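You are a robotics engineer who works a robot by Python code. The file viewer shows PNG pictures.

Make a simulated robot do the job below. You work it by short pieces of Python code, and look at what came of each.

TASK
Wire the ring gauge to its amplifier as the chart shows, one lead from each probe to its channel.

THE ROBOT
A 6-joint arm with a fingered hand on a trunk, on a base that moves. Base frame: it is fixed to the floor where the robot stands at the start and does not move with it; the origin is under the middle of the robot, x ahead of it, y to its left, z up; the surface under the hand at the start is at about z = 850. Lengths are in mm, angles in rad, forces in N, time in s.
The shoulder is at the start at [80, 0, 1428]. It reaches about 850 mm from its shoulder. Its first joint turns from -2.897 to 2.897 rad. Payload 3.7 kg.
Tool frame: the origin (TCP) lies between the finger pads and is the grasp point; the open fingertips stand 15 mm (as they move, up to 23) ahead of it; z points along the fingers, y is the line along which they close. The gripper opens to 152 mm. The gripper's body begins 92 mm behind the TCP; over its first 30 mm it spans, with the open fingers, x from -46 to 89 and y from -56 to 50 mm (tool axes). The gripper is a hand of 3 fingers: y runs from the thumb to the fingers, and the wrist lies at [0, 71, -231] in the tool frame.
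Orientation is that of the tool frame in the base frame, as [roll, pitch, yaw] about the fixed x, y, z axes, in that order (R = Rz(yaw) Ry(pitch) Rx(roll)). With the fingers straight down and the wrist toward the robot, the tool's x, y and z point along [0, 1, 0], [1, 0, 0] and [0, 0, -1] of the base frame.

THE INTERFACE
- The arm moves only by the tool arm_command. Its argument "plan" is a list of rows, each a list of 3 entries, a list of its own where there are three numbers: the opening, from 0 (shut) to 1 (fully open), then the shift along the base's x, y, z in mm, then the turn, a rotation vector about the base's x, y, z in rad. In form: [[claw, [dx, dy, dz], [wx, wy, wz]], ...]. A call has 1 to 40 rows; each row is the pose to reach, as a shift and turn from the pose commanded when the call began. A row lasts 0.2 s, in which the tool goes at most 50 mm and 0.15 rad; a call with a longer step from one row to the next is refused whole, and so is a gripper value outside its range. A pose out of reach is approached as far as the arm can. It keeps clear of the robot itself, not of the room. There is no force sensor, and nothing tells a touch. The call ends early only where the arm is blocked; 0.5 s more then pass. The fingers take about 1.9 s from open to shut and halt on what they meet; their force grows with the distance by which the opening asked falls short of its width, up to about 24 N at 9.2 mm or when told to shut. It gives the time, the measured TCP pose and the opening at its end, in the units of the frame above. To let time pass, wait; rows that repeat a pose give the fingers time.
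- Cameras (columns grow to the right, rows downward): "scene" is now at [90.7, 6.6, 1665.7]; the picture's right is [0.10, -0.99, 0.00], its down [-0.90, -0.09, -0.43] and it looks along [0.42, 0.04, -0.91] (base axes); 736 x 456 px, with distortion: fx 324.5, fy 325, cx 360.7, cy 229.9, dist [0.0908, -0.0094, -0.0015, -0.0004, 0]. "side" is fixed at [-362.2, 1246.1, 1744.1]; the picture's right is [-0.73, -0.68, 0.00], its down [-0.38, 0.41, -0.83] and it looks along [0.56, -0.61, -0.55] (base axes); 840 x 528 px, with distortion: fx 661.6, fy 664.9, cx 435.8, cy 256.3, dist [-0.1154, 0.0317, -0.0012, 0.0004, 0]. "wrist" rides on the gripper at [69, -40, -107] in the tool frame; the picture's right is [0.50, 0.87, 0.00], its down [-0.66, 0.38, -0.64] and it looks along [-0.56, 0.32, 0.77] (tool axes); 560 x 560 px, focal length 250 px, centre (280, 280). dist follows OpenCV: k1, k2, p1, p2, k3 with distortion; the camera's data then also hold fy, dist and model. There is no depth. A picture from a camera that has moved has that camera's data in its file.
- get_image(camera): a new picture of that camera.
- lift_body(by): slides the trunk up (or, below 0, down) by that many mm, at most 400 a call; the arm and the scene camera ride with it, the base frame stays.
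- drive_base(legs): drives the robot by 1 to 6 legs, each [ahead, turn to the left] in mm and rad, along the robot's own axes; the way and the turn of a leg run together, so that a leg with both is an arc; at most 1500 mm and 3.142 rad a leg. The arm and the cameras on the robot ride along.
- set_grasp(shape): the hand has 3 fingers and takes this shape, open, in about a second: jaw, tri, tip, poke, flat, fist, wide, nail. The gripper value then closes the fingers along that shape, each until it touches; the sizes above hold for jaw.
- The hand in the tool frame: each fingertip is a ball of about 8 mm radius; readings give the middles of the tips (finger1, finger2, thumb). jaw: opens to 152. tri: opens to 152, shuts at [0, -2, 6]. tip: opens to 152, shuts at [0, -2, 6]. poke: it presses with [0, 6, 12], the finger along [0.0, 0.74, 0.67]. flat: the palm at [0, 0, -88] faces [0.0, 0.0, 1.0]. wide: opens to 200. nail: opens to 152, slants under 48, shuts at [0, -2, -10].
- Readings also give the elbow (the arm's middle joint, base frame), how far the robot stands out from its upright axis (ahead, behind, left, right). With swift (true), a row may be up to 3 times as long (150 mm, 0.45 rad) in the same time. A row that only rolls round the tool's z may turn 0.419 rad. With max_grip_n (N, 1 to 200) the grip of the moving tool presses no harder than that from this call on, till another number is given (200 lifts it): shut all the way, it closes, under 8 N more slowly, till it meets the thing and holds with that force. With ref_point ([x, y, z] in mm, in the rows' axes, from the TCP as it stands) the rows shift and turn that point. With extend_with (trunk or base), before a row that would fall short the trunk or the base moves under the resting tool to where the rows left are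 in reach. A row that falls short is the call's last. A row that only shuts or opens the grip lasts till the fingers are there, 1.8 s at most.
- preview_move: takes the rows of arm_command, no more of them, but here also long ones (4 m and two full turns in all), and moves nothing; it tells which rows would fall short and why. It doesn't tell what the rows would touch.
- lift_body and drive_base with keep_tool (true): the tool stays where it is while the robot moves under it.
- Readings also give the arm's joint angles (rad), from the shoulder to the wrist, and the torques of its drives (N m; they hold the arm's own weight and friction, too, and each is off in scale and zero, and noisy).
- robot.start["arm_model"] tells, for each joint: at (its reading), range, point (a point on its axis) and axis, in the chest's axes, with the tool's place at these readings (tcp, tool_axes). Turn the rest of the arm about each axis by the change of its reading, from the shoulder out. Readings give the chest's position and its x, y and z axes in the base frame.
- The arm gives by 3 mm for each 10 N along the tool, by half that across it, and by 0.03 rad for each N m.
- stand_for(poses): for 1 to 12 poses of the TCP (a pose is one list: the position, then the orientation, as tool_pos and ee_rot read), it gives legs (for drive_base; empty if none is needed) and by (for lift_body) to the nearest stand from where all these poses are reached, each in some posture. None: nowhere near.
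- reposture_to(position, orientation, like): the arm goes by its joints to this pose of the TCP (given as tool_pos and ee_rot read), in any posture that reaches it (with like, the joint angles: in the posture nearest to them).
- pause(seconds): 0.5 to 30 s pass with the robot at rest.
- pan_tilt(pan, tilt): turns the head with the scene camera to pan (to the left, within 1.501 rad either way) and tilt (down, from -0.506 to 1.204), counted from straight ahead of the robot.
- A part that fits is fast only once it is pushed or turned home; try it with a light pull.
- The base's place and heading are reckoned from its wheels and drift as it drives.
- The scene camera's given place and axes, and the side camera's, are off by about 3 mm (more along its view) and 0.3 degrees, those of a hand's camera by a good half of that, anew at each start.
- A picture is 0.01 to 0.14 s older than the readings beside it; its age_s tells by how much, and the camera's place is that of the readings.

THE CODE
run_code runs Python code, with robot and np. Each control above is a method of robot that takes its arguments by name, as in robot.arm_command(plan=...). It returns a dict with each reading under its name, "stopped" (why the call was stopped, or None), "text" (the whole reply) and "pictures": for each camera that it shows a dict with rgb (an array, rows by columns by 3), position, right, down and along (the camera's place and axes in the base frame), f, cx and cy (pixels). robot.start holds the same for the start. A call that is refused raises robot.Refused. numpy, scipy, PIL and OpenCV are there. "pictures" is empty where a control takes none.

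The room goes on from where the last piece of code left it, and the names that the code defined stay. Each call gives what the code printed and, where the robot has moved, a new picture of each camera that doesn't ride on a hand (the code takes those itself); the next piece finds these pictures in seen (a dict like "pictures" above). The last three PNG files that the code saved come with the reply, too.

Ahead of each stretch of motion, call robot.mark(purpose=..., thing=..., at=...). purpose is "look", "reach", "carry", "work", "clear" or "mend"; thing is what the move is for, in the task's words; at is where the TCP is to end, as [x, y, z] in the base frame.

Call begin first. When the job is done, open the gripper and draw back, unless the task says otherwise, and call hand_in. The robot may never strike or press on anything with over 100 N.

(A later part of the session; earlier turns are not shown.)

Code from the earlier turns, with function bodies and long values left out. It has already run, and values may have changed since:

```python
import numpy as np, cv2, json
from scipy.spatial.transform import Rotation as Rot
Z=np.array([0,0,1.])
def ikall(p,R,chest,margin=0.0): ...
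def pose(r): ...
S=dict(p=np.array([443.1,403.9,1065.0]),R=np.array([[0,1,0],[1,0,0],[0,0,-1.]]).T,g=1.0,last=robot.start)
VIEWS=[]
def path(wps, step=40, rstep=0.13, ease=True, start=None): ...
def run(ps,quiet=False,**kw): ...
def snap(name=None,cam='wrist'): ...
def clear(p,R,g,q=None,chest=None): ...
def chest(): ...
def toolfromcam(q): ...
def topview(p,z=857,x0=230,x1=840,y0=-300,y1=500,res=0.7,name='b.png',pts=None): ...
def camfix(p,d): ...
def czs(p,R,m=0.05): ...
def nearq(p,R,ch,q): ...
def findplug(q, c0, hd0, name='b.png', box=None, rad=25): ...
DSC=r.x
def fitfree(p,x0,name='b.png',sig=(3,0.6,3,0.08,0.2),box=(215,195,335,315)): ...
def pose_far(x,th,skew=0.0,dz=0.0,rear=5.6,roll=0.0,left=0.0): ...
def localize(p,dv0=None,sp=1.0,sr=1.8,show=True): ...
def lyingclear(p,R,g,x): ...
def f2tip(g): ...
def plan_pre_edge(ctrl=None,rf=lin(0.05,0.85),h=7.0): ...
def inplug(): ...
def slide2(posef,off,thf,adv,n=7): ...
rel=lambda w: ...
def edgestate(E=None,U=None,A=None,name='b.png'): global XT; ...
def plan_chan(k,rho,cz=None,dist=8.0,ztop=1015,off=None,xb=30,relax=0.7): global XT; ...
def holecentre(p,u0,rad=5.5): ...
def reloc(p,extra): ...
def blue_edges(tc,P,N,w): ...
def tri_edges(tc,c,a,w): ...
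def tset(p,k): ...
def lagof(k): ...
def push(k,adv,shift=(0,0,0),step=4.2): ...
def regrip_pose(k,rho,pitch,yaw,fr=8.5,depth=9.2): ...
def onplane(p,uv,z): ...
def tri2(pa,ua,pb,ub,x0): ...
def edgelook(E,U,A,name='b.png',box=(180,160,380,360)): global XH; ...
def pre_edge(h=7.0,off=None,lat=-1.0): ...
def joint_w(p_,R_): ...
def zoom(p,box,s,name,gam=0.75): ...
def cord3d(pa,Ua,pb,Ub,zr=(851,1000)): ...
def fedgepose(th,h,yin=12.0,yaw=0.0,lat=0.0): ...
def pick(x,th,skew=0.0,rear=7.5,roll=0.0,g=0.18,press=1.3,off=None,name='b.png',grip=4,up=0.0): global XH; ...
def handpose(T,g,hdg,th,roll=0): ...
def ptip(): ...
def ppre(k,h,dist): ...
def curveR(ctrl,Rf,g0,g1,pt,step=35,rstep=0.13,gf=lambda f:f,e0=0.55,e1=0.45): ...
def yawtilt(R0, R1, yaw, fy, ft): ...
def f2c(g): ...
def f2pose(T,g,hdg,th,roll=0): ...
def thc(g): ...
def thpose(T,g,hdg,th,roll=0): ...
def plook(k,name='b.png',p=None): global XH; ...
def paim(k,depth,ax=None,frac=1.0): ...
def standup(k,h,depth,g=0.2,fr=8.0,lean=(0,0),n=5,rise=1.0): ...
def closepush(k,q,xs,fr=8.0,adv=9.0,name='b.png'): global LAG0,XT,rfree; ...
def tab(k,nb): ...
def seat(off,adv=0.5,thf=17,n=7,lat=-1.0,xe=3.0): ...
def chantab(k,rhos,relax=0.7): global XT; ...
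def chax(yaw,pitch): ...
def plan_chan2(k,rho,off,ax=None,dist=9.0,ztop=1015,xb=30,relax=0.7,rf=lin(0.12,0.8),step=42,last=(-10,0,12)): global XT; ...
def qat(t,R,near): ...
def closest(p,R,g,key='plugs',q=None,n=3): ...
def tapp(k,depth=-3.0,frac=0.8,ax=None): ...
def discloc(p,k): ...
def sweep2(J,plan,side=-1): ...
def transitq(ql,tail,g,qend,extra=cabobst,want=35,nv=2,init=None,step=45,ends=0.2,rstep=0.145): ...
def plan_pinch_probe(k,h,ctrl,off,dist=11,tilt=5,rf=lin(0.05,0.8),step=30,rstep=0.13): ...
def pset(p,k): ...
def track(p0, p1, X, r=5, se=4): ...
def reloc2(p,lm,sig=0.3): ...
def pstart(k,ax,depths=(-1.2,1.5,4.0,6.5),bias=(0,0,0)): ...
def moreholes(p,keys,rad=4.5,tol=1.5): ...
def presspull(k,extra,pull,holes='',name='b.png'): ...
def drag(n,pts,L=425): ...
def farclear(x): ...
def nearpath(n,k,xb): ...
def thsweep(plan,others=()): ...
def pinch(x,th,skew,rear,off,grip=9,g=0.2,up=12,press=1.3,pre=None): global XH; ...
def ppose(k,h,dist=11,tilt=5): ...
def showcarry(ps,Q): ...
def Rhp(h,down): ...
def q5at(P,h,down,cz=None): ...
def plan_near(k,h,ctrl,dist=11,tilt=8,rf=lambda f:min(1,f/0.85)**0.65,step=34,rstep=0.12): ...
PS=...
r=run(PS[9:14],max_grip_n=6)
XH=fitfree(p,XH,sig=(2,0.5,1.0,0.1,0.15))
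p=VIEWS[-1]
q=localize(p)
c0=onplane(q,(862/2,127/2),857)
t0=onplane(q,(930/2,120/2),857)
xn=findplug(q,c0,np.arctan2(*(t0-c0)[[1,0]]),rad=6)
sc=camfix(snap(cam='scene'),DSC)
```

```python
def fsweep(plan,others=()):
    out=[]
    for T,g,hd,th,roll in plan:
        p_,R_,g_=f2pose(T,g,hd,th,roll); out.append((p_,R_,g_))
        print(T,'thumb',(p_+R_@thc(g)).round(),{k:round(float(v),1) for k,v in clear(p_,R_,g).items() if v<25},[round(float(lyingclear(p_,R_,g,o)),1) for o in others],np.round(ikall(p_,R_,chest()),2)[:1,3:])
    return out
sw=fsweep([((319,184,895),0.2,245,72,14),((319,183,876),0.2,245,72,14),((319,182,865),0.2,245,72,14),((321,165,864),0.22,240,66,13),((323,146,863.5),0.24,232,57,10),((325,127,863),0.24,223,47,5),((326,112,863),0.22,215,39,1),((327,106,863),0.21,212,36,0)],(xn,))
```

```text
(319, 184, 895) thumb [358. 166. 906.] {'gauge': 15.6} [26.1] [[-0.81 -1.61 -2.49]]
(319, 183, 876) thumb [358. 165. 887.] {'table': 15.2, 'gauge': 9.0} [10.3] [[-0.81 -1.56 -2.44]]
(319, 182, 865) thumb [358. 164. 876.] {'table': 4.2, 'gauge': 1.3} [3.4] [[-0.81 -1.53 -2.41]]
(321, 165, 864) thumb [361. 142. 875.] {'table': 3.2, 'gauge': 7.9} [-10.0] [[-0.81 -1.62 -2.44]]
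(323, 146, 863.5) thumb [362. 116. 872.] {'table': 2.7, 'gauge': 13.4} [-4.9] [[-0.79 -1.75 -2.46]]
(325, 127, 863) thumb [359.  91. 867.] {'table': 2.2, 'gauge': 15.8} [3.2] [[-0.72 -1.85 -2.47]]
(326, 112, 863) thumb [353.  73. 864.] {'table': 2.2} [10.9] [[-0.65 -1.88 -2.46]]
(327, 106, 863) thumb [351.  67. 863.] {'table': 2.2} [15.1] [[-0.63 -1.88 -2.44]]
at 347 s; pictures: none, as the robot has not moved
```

```python
import inspect
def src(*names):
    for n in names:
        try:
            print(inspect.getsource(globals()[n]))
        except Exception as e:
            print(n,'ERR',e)
fn=[k for k,v in globals().items() if callable(v) and getattr(v,'__module__',None)==run.__module__ and not k.startswith('_')]
print(fn)
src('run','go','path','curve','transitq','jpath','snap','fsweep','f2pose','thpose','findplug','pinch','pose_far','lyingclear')
```

```text
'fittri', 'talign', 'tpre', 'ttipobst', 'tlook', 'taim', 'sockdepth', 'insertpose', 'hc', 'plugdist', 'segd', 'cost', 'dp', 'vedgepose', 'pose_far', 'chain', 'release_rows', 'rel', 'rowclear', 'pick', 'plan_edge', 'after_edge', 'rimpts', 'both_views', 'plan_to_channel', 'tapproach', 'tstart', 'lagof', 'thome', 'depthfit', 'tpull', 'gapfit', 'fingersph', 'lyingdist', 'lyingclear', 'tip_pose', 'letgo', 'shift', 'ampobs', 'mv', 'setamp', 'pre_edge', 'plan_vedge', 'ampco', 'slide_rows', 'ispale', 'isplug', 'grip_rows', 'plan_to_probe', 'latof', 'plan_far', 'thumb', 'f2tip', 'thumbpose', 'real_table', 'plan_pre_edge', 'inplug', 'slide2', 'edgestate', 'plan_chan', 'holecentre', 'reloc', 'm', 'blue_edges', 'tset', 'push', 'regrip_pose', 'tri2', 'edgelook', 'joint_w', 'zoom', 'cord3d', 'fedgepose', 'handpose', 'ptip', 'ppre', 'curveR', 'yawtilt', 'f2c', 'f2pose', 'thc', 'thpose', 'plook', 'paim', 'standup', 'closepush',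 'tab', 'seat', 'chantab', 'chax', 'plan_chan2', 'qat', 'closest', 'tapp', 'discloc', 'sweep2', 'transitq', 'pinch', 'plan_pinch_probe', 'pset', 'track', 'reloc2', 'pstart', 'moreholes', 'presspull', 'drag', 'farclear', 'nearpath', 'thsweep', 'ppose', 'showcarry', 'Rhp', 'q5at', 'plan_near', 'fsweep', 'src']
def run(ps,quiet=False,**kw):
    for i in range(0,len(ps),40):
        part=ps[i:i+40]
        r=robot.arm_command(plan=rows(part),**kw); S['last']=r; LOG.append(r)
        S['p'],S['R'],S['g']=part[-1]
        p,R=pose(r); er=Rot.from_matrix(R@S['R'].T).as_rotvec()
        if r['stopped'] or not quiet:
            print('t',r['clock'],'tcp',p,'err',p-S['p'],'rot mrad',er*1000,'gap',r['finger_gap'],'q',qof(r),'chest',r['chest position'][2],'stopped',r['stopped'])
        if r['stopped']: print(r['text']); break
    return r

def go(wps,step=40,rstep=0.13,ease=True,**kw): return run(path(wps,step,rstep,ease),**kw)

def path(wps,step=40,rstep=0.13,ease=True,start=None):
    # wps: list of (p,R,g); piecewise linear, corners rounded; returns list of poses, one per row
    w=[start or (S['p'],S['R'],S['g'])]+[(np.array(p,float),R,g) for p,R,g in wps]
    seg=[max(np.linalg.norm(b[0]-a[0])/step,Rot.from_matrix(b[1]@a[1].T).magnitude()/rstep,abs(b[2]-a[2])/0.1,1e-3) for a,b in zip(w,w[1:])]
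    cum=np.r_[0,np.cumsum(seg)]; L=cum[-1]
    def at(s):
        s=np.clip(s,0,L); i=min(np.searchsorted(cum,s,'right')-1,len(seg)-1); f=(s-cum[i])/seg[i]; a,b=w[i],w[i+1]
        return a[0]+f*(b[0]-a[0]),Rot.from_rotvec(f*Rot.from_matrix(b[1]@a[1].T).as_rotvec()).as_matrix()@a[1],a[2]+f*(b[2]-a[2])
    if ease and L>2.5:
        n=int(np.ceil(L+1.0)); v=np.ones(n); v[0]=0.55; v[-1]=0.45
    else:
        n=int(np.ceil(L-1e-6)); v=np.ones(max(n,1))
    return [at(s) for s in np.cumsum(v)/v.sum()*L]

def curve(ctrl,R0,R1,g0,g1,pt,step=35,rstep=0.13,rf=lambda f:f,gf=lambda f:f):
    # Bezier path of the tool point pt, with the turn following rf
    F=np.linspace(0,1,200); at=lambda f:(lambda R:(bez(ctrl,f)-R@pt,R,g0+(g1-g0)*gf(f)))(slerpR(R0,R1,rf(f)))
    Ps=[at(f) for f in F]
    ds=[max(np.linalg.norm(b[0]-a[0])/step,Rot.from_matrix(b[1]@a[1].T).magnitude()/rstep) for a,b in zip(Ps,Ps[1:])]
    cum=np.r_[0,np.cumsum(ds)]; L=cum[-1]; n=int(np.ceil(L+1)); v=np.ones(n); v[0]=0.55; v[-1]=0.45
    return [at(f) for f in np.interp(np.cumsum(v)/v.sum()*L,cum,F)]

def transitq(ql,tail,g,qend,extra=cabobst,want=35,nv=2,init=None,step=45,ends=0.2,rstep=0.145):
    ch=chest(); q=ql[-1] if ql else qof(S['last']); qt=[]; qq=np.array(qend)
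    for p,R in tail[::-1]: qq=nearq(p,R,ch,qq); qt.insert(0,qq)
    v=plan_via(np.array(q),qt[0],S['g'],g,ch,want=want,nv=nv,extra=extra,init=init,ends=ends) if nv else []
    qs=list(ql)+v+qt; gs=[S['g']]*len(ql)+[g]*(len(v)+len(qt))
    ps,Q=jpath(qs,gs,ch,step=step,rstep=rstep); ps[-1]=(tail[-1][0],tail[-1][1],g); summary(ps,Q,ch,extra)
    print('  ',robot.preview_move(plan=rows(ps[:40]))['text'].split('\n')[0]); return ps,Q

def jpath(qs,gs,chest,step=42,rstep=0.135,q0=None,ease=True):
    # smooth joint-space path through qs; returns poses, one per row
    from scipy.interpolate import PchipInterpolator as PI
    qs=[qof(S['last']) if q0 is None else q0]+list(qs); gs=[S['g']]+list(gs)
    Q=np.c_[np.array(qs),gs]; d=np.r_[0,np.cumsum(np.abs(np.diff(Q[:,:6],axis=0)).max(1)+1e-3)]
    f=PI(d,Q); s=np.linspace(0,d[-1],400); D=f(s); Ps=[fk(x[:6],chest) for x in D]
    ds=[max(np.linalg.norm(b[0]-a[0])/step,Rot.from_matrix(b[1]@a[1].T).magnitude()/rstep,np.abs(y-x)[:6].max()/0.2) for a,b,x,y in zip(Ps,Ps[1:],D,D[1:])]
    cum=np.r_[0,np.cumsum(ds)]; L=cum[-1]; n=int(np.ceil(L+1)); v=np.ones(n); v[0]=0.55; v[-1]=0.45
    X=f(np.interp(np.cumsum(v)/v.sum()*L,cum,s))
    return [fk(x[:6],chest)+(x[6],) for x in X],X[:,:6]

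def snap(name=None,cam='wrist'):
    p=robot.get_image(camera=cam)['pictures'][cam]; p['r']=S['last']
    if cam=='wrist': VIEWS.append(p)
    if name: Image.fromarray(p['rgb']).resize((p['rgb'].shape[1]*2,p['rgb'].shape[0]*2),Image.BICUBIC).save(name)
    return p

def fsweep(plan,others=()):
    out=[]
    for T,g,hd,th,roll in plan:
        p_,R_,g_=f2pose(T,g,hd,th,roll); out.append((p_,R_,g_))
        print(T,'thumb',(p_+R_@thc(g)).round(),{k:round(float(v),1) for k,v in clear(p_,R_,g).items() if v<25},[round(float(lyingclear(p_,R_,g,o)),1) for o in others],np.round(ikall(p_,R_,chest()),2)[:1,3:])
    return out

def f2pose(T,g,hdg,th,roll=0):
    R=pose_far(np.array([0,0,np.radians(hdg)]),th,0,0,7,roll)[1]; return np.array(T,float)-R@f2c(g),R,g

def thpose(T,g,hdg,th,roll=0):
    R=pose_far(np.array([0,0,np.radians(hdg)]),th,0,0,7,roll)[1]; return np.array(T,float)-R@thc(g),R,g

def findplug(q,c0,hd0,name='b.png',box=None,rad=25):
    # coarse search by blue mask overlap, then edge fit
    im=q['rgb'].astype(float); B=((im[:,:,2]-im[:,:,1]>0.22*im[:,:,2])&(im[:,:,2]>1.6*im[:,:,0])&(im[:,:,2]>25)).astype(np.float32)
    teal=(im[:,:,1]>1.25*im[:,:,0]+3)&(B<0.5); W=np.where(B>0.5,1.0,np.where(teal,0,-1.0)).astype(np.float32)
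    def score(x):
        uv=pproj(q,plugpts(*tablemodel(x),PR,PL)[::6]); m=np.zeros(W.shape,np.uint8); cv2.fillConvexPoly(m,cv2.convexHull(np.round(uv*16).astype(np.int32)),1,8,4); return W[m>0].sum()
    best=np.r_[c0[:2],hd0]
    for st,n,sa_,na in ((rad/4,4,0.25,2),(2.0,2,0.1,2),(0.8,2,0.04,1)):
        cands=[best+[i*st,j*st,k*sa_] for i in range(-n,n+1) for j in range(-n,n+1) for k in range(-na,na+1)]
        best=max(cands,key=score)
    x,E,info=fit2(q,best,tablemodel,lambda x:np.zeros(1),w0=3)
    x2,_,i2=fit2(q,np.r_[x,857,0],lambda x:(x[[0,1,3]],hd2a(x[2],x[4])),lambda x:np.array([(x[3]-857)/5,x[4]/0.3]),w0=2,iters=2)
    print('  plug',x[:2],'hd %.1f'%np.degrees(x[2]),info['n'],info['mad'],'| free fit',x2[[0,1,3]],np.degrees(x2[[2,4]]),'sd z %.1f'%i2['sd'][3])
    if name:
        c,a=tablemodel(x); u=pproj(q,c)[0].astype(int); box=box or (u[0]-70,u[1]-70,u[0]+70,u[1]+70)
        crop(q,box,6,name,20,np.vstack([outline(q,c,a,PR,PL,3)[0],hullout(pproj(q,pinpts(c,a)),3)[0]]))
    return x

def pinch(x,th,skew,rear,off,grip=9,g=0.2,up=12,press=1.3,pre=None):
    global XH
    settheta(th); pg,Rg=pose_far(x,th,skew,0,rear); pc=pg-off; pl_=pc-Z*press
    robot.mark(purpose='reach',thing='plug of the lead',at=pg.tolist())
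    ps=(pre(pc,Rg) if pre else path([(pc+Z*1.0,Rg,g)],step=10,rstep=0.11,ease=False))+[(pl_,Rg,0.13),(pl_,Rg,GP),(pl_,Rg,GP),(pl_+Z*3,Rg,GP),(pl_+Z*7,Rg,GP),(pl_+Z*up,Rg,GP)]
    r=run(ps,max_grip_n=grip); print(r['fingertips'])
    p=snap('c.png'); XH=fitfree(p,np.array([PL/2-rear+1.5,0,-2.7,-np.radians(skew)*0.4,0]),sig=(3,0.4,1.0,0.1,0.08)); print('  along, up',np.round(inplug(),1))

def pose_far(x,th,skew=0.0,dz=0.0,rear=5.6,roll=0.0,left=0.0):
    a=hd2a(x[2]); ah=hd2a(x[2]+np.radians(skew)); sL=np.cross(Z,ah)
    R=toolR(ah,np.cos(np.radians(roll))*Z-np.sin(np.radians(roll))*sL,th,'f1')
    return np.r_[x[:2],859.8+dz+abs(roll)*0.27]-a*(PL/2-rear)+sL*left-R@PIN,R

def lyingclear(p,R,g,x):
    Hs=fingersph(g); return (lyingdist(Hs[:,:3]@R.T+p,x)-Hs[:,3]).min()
at 347 s; pictures: none, as the robot has not moved
```

```python
pw=snap('a.png'); ps_=snap('b.png',cam='scene'); pd_=snap('c.png',cam='side'); print(S['p'],pose(S['last'])[0],S['g'])
```

```text
[376.18 229.68 992.72] [377.6 233.1 992.9] 0.06
at 347 s; pictures: a.png, b.png, c.png
```

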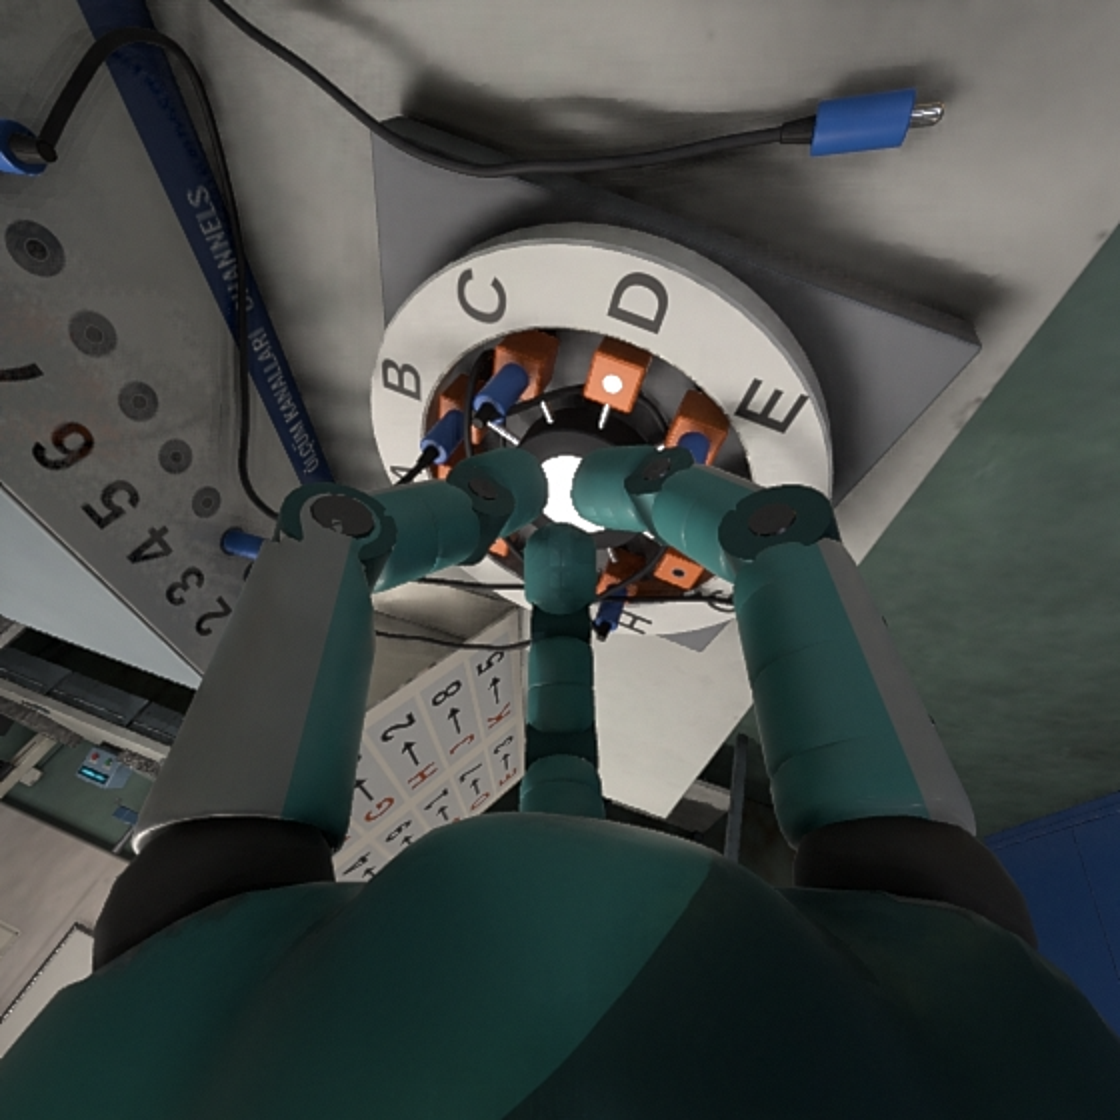

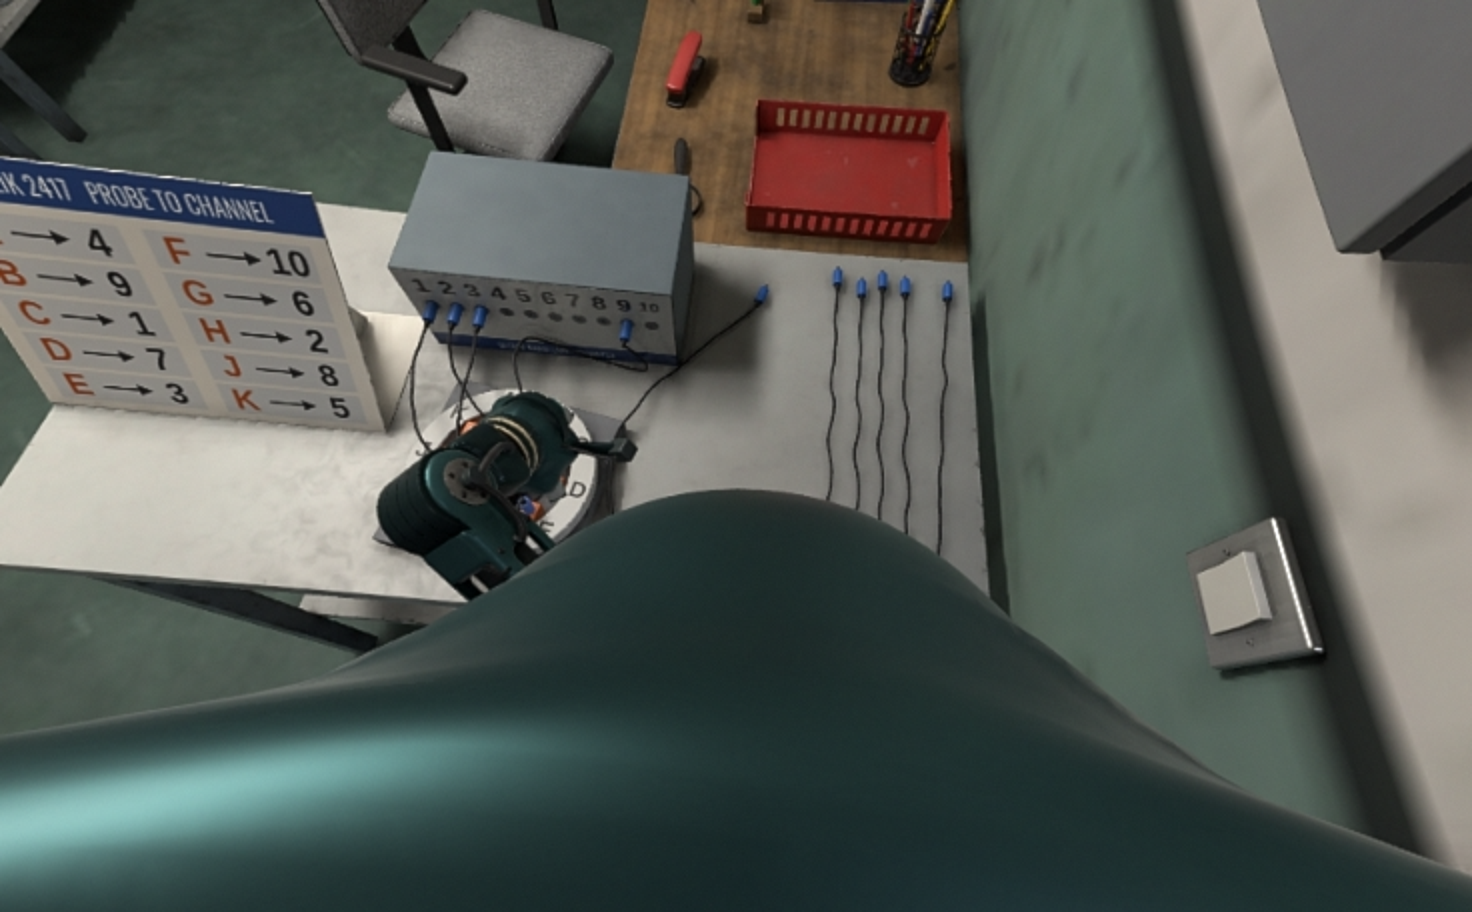

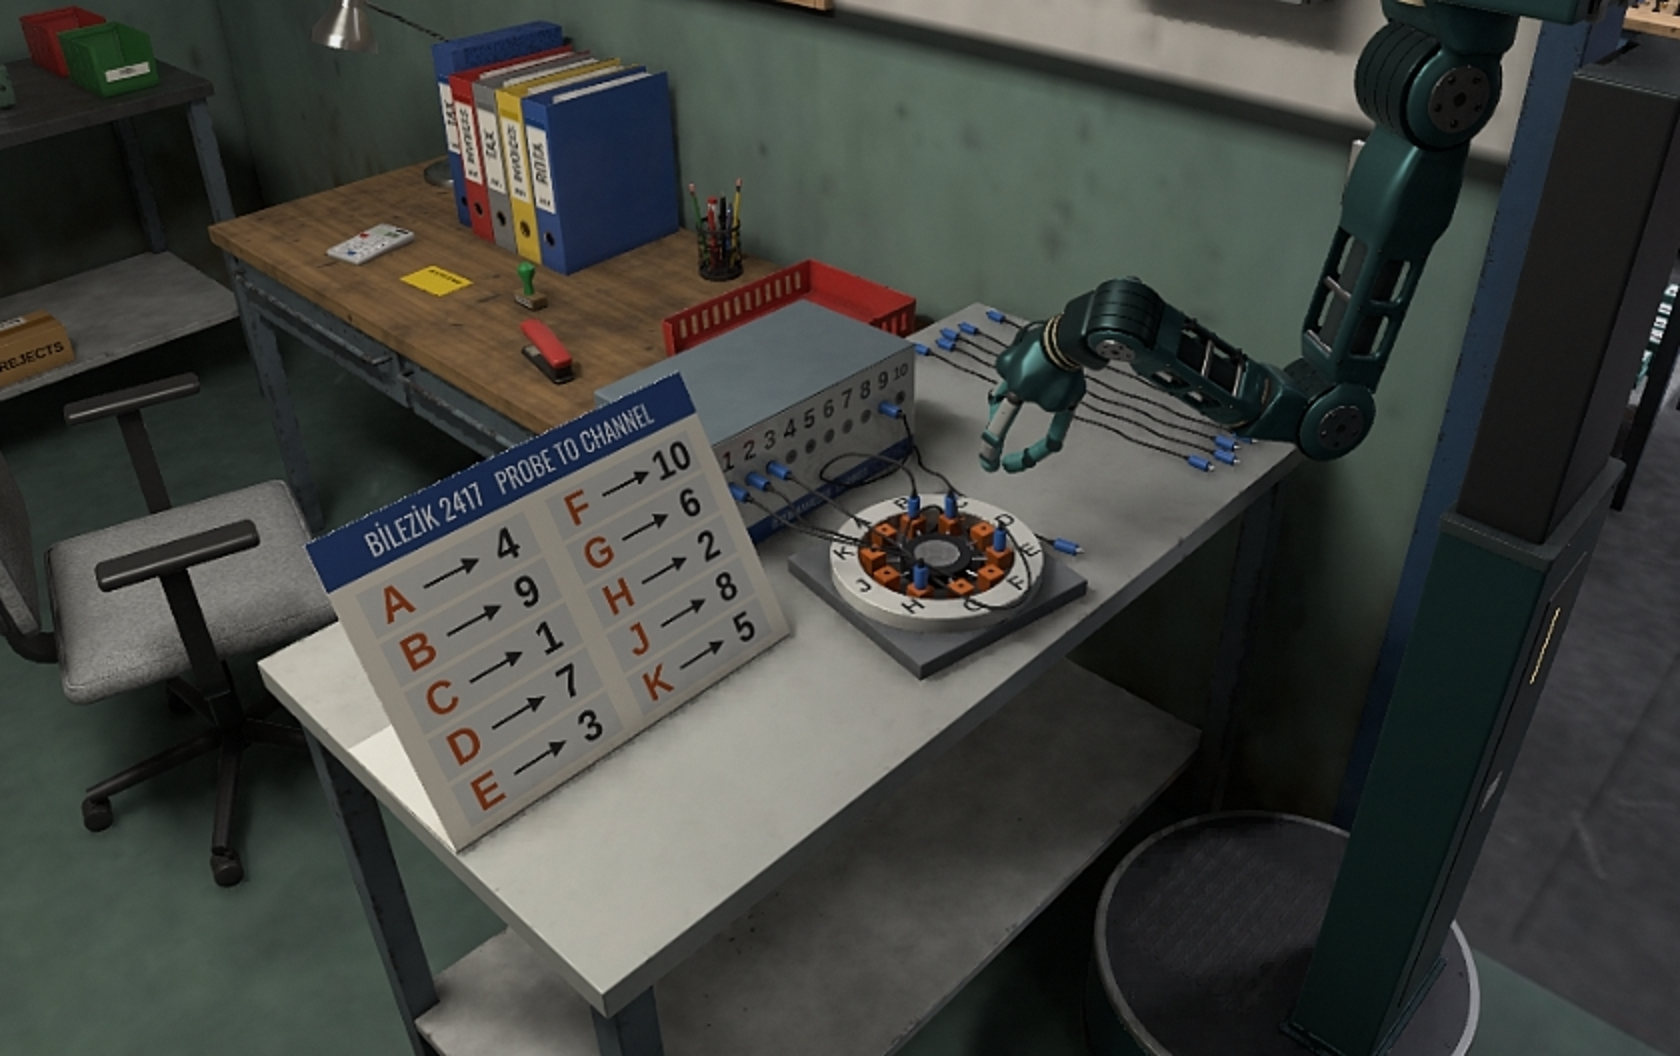

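```python
S['p']=np.array(S['last']['tool_pos'],float)
ch=chest(); print(np.round(ikall(sw[0][0],sw[0][1],ch),2))
q_end=nearq(sw[0][0],sw[0][1],ch,np.array([-0.95,0.03,2.15,-0.81,-1.61,-2.49]))
ps,Q=transitq([],[(sw[0][0]+Z*25,sw[0][1]),(sw[0][0],sw[0][1])],0.2,q_end,nv=0)
for (p,R,g) in ps: print(p.round(),round(g,2),{k:round(float(v)) for k,v in clear(p,R,g).items() if v<60})
```

```text
[[-0.99  0.01  1.87 -0.81 -1.61 -2.49]]
rows 8 min clearance {'table': (34, 7), 'gauge': (16, 7), 'plugs': (43, 7), 'cab': (-4, 4)}
  path (371, 226, 989) (358, 207, 981) (347, 186, 969) (331, 165, 927)
  q range [-0.99  0.01  1.87 -0.84 -1.67 -2.55] [-0.95  0.03  2.15 -0.81 -1.61 -2.01]
   every row is in reach
[372. 227. 990.] 0.07 {'plugs': 53}
[365. 217. 986.] 0.09 {'plugs': 49}
[359. 207. 982.] 0.12 {'plugs': 47}
[353. 197. 977.] 0.14 {'plugs': 48}
[347. 187. 969.] 0.16 {'gauge': 53, 'plugs': 48}
[341. 177. 955.] 0.19 {'gauge': 40, 'plugs': 50}
[332. 165. 927.] 0.2 {'table': 52, 'gauge': 27, 'plugs': 49}
[332. 166. 909.] 0.2 {'table': 34, 'gauge': 16, 'plugs': 43}
at 347 s; pictures: scene, side
```

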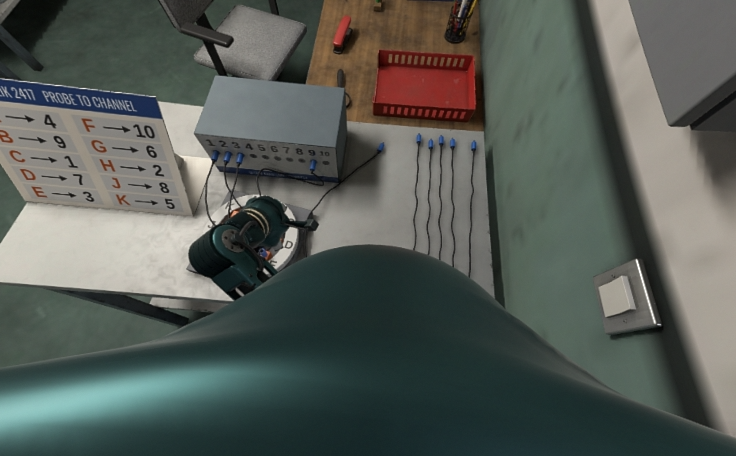

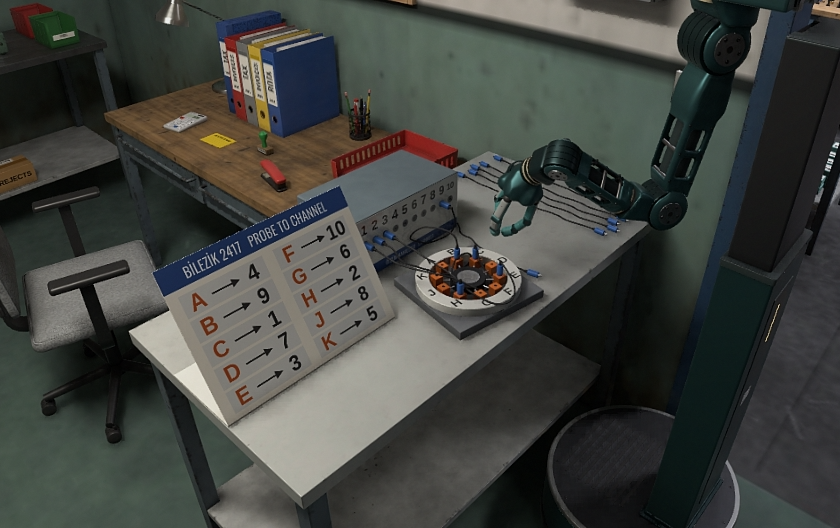

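```python
robot.mark(purpose='mend',thing='fallen plug of lead A-4',at=sw[-1][0].tolist())
r=run(ps); p=snap('a.png'); q=localize(p); tp,tR=toolfromcam(q); off=tp-S['p']; print('off',off)
x=findplug(q,xn[:2],xn[2],rad=10)
```

```text
t 348.6 tcp [330.3 163.5 907.9] err [-1.85 -2.59 -0.95] rot mrad [-3.77  6.23  3.54] gap 31.1 q [-0.99  0.    1.87 -0.81 -1.61 -2.5 ] chest 1412.5 stopped None
  loc: none
off [-2.75 -1.22 -0.44]
  plug [324.31 162.54] hd -168.8 (80, 15) 0.146 | free fit [323.23 162.87 853.16] [-168.78   -0.42] sd z 0.8
at 349 s; pictures: scene, side, a.png, b.png
```

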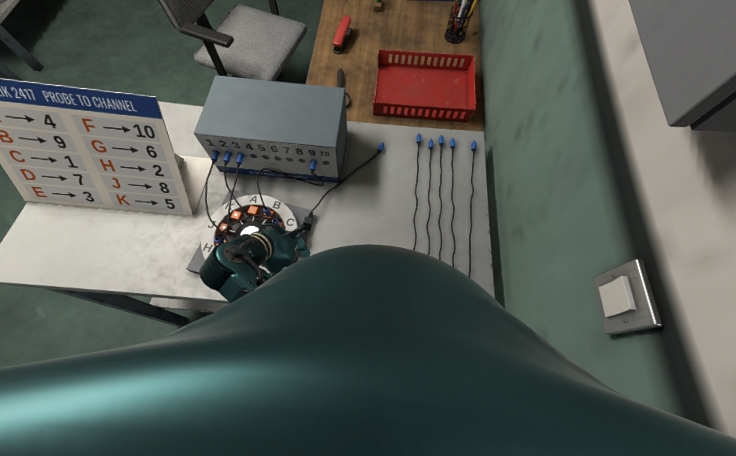

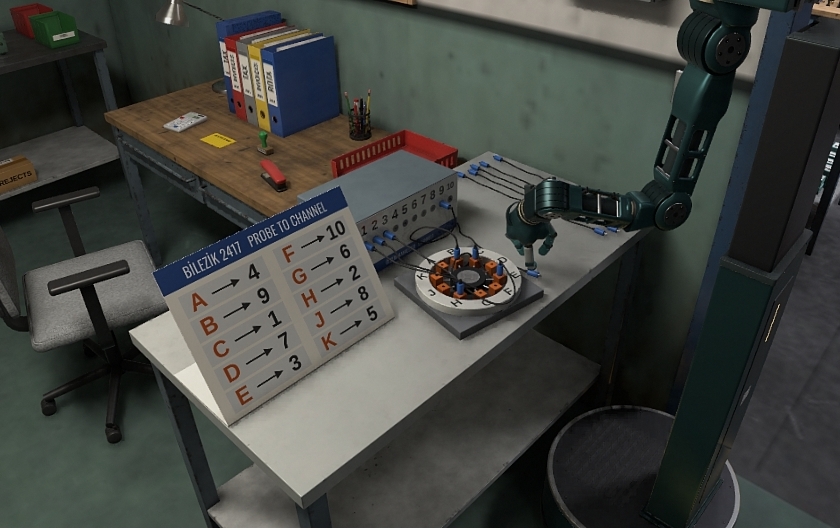

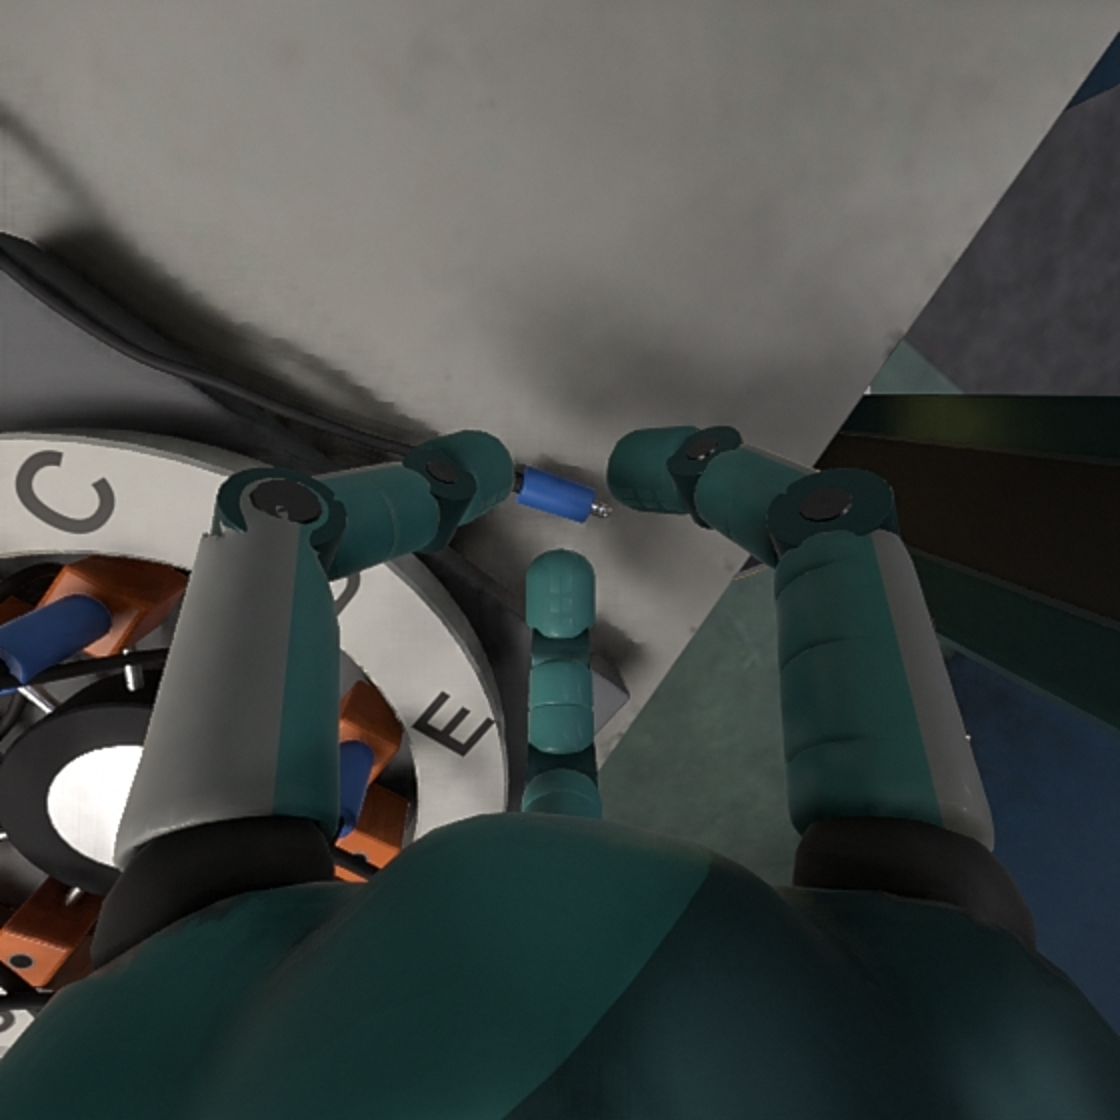

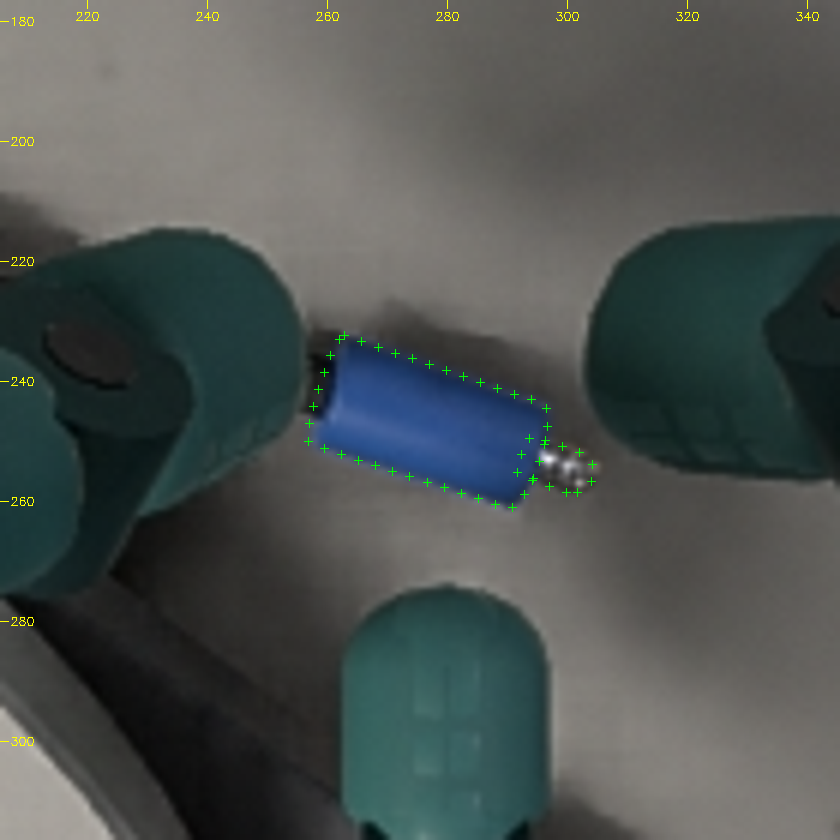

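```python
off=np.array([-2.3,-1.7,-0.5]); S['p']=S['p']+off
r=run(sw[1:]); print(r['fingertips']); p=snap('a.png'); q=localize(p); tp,tR=toolfromcam(q); off=tp-S['p']; print('off',off)
x=findplug(q,np.array([330,88.]),np.radians(205),rad=24)
```

```text
Traceback (most recent call last):
  File "code350", line 2, in <module>
    r=run(sw[1:]); print(r['fingertips']); p=snap('a.png'); q=localize(p); tp,tR=toolfromcam(q); off=tp-S['p']; print('off',off)
  File "code9", line 37, in run
    r=robot.arm_command(plan=rows(part),**kw); S['last']=r; LOG.append(r)
Refused: row 3 steps farther than a row can; nothing moved
at 349 s; pictures: scene, side
```

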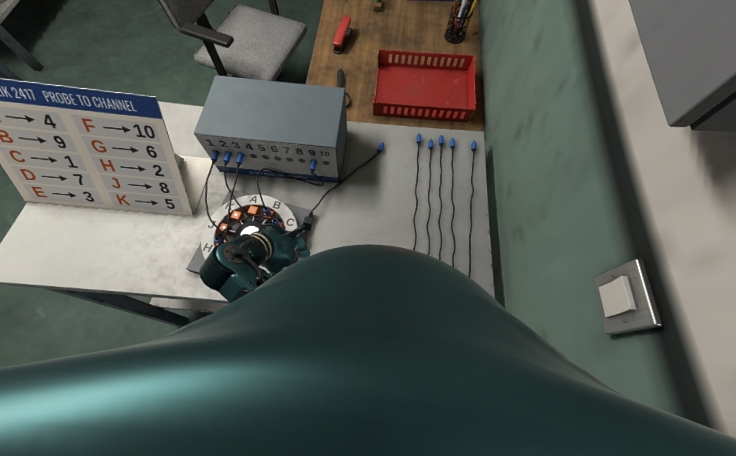

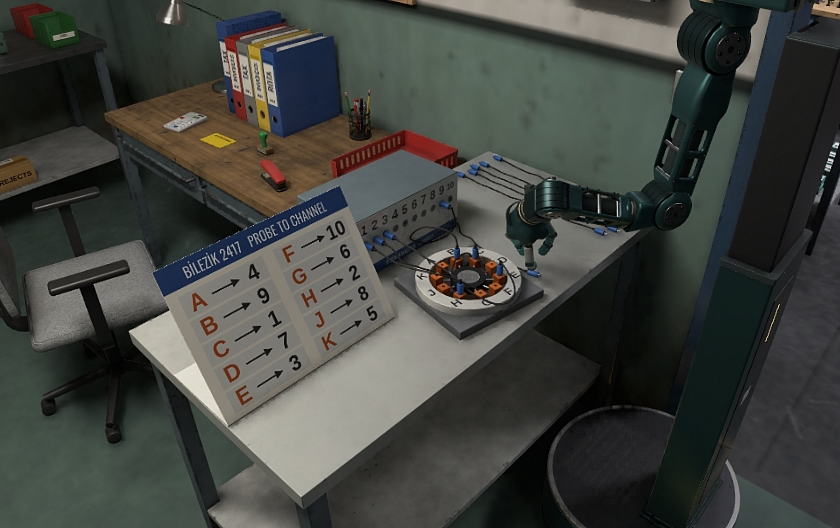

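```python
print([round(Rot.from_matrix(b[1]@a[1].T).magnitude(),3) for a,b in zip(sw,sw[1:])])
ps=sw[1:3]+path(sw[3:],step=18,rstep=0.12,ease=False,start=sw[2])
print(len(ps))
r=run(ps); print(r['fingertips']); p=snap('a.png'); q=localize(p); tp,tR=toolfromcam(q); off=tp-S['p']; print('off',off)
x=findplug(q,np.array([330,88.]),np.radians(205),rad=24)
```

```text
[0.0, 0.0, 0.152, 0.236, 0.264, 0.214, 0.076]
10
t 351.1 tcp [337.2  83.9 877.4] err [ 1.22 -0.69  0.76] rot mrad [ 1.38  0.28 -2.94] gap 30.9 q [-0.55  0.43  0.97 -0.63 -1.88 -2.44] chest 1414.5 stopped None
[[18.9, 11.8, 5.9], [-20.5, 10.8, 6.7], [0.1, -24.0, 6.0]]
  loc: none
off [-0.   -1.49  0.06]
  plug [330.46  84.15] hd 216.6 (84, 26) 0.205 | free fit [331.12  84.03 857.72] [214.93  -2.67] sd z 0.6
at 351 s; pictures: scene, side, a.png, b.png
```

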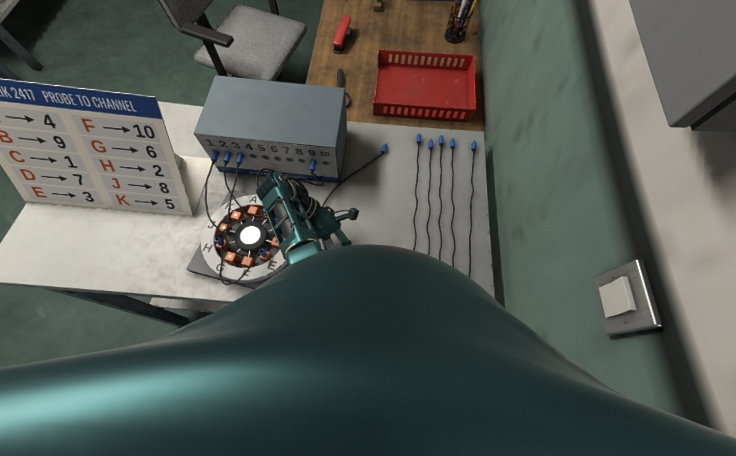

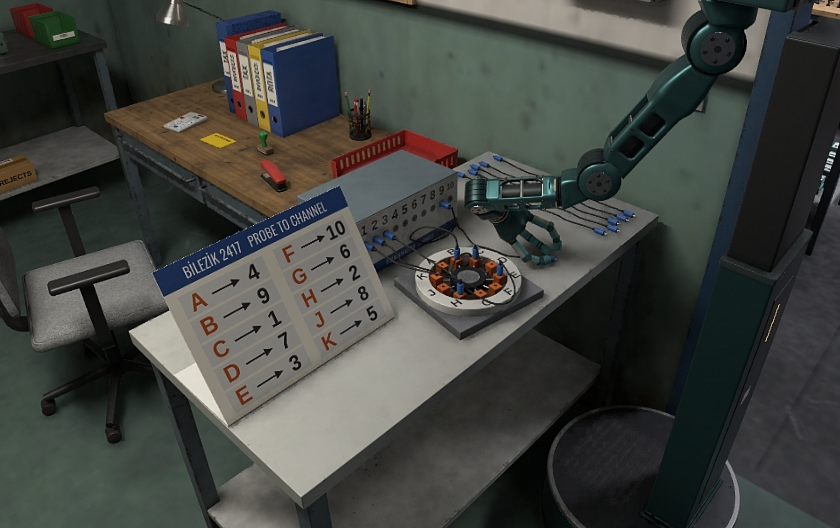

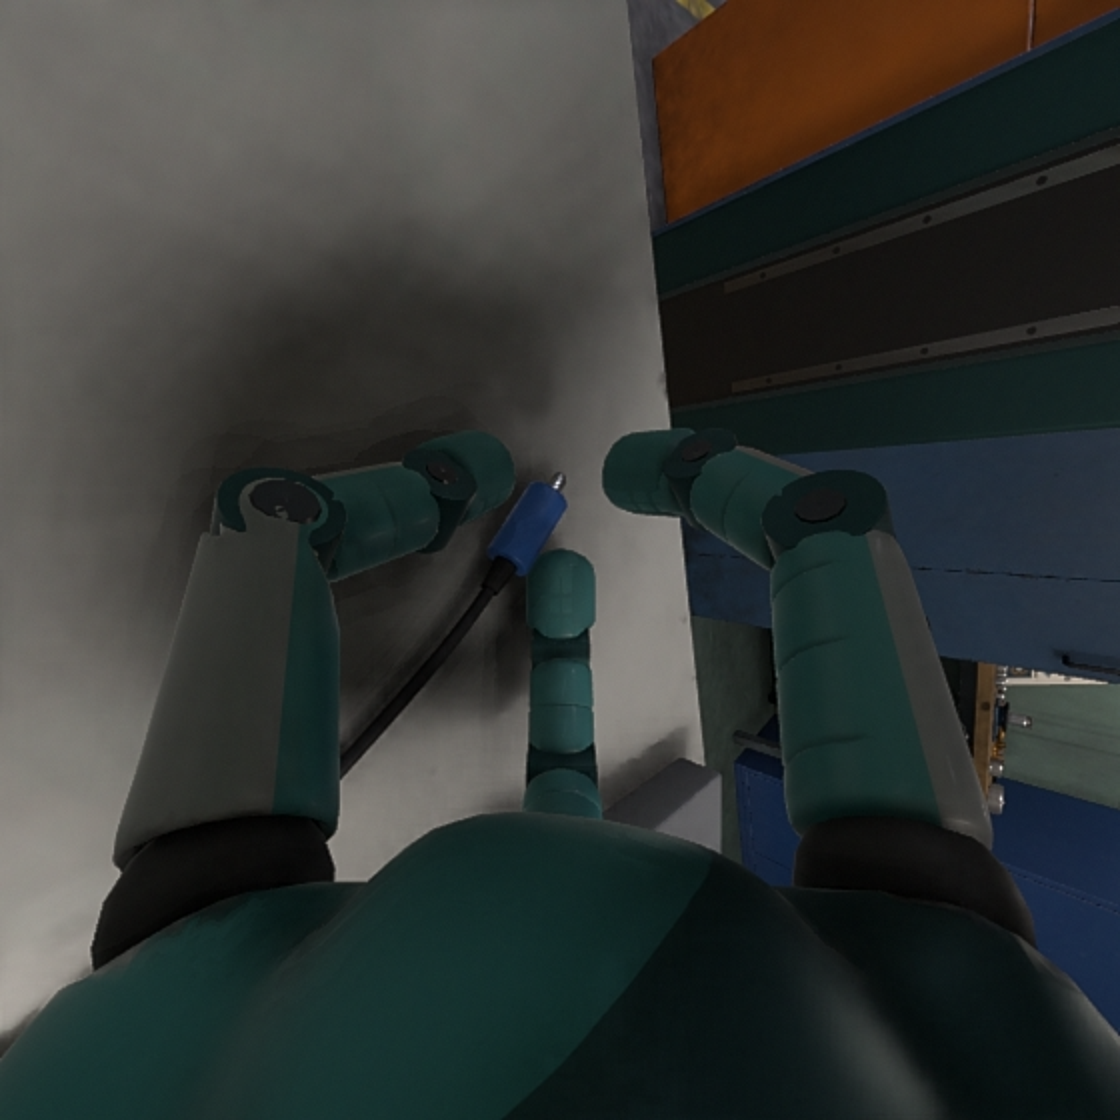

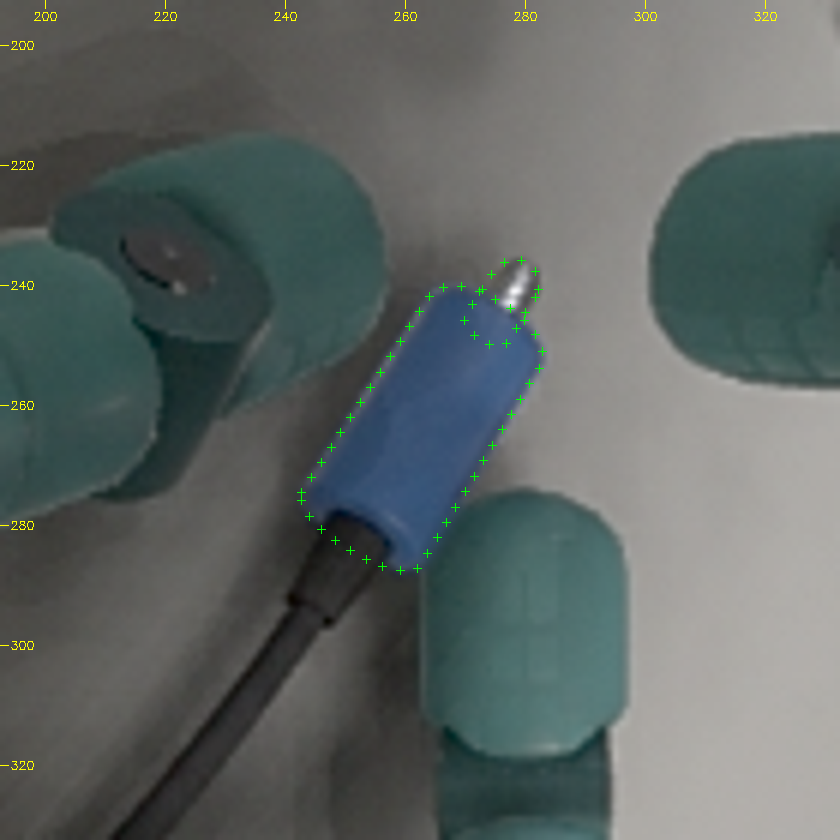

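```python
xn=x
for th in (35,37):
  for sk in (-3,0,3):
    pg,Rg=pose_far(x,th,sk,0,11.5)
    print(th,sk,pg.round(1),{k:round(float(v),1) for k,v in clear(pg,Rg,0.2).items() if v<30},np.round(ikall(pg,Rg,chest()),2),round(float(lyingclear(pg,Rg,0.2,x)),1))
print(S['p'],S['g'])
```

```text
35 -3 [330.7  84.4 870.4] {'table': -3.7, 'gauge': 22.7} [[-0.57  0.43  0.93 -0.63 -1.85 -2.43]] 4.8
35 0 [330.7  84.3 870.4] {'table': -3.7, 'gauge': 20.2} [[-0.59  0.42  0.95 -0.64 -1.84 -2.47]] 5.0
35 3 [330.7  84.3 870.4] {'table': -3.7, 'gauge': 18.1} [[-0.61  0.4   0.98 -0.66 -1.83 -2.5 ]] 4.8
37 -3 [330.4  84.2 870.4] {'table': -3.7, 'gauge': 25.2} [[-0.57  0.4   1.01 -0.63 -1.86 -2.44]] 4.8
37 0 [330.4  84.1 870.4] {'table': -3.7, 'gauge': 22.9} [[-0.59  0.39  1.03 -0.64 -1.85 -2.47]] 5.0
37 3 [330.5  84.  870.4] {'table': -3.7, 'gauge': 20.9} [[-0.61  0.37  1.05 -0.66 -1.84 -2.51]] 4.8
[335.98  84.59 876.64] 0.21
at 351 s; pictures: none, as the robot has not moved
```

```python
pinch(x,36,0,11.5,np.array([0.2,-1.4,0.2]),grip=8,press=2.0)
```

```text
t 353.1 tcp [331.1  84.5 879.9] err [ 0.75 -1.12 -0.32] rot mrad [ 2.23 -0.47 -3.78] gap 19.9 q [-0.59  0.39  1.06 -0.65 -1.89 -2.5 ] chest 1413.5 stopped None
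[[11.3, 7.4, 3.5], [-12.6, 8.3, 4.9], [0.4, -16.0, 5.6]]
  plug [ 3.14 -0.1  -3.48] [1.37 2.17] (65, 38) 0.107 | at tip plane: t -14.1 s -0.2 from rear 7.3 tilt to z 38.2
  along, up [3.  3.6]
at 353 s; pictures: scene, side, c.png, b.png
```

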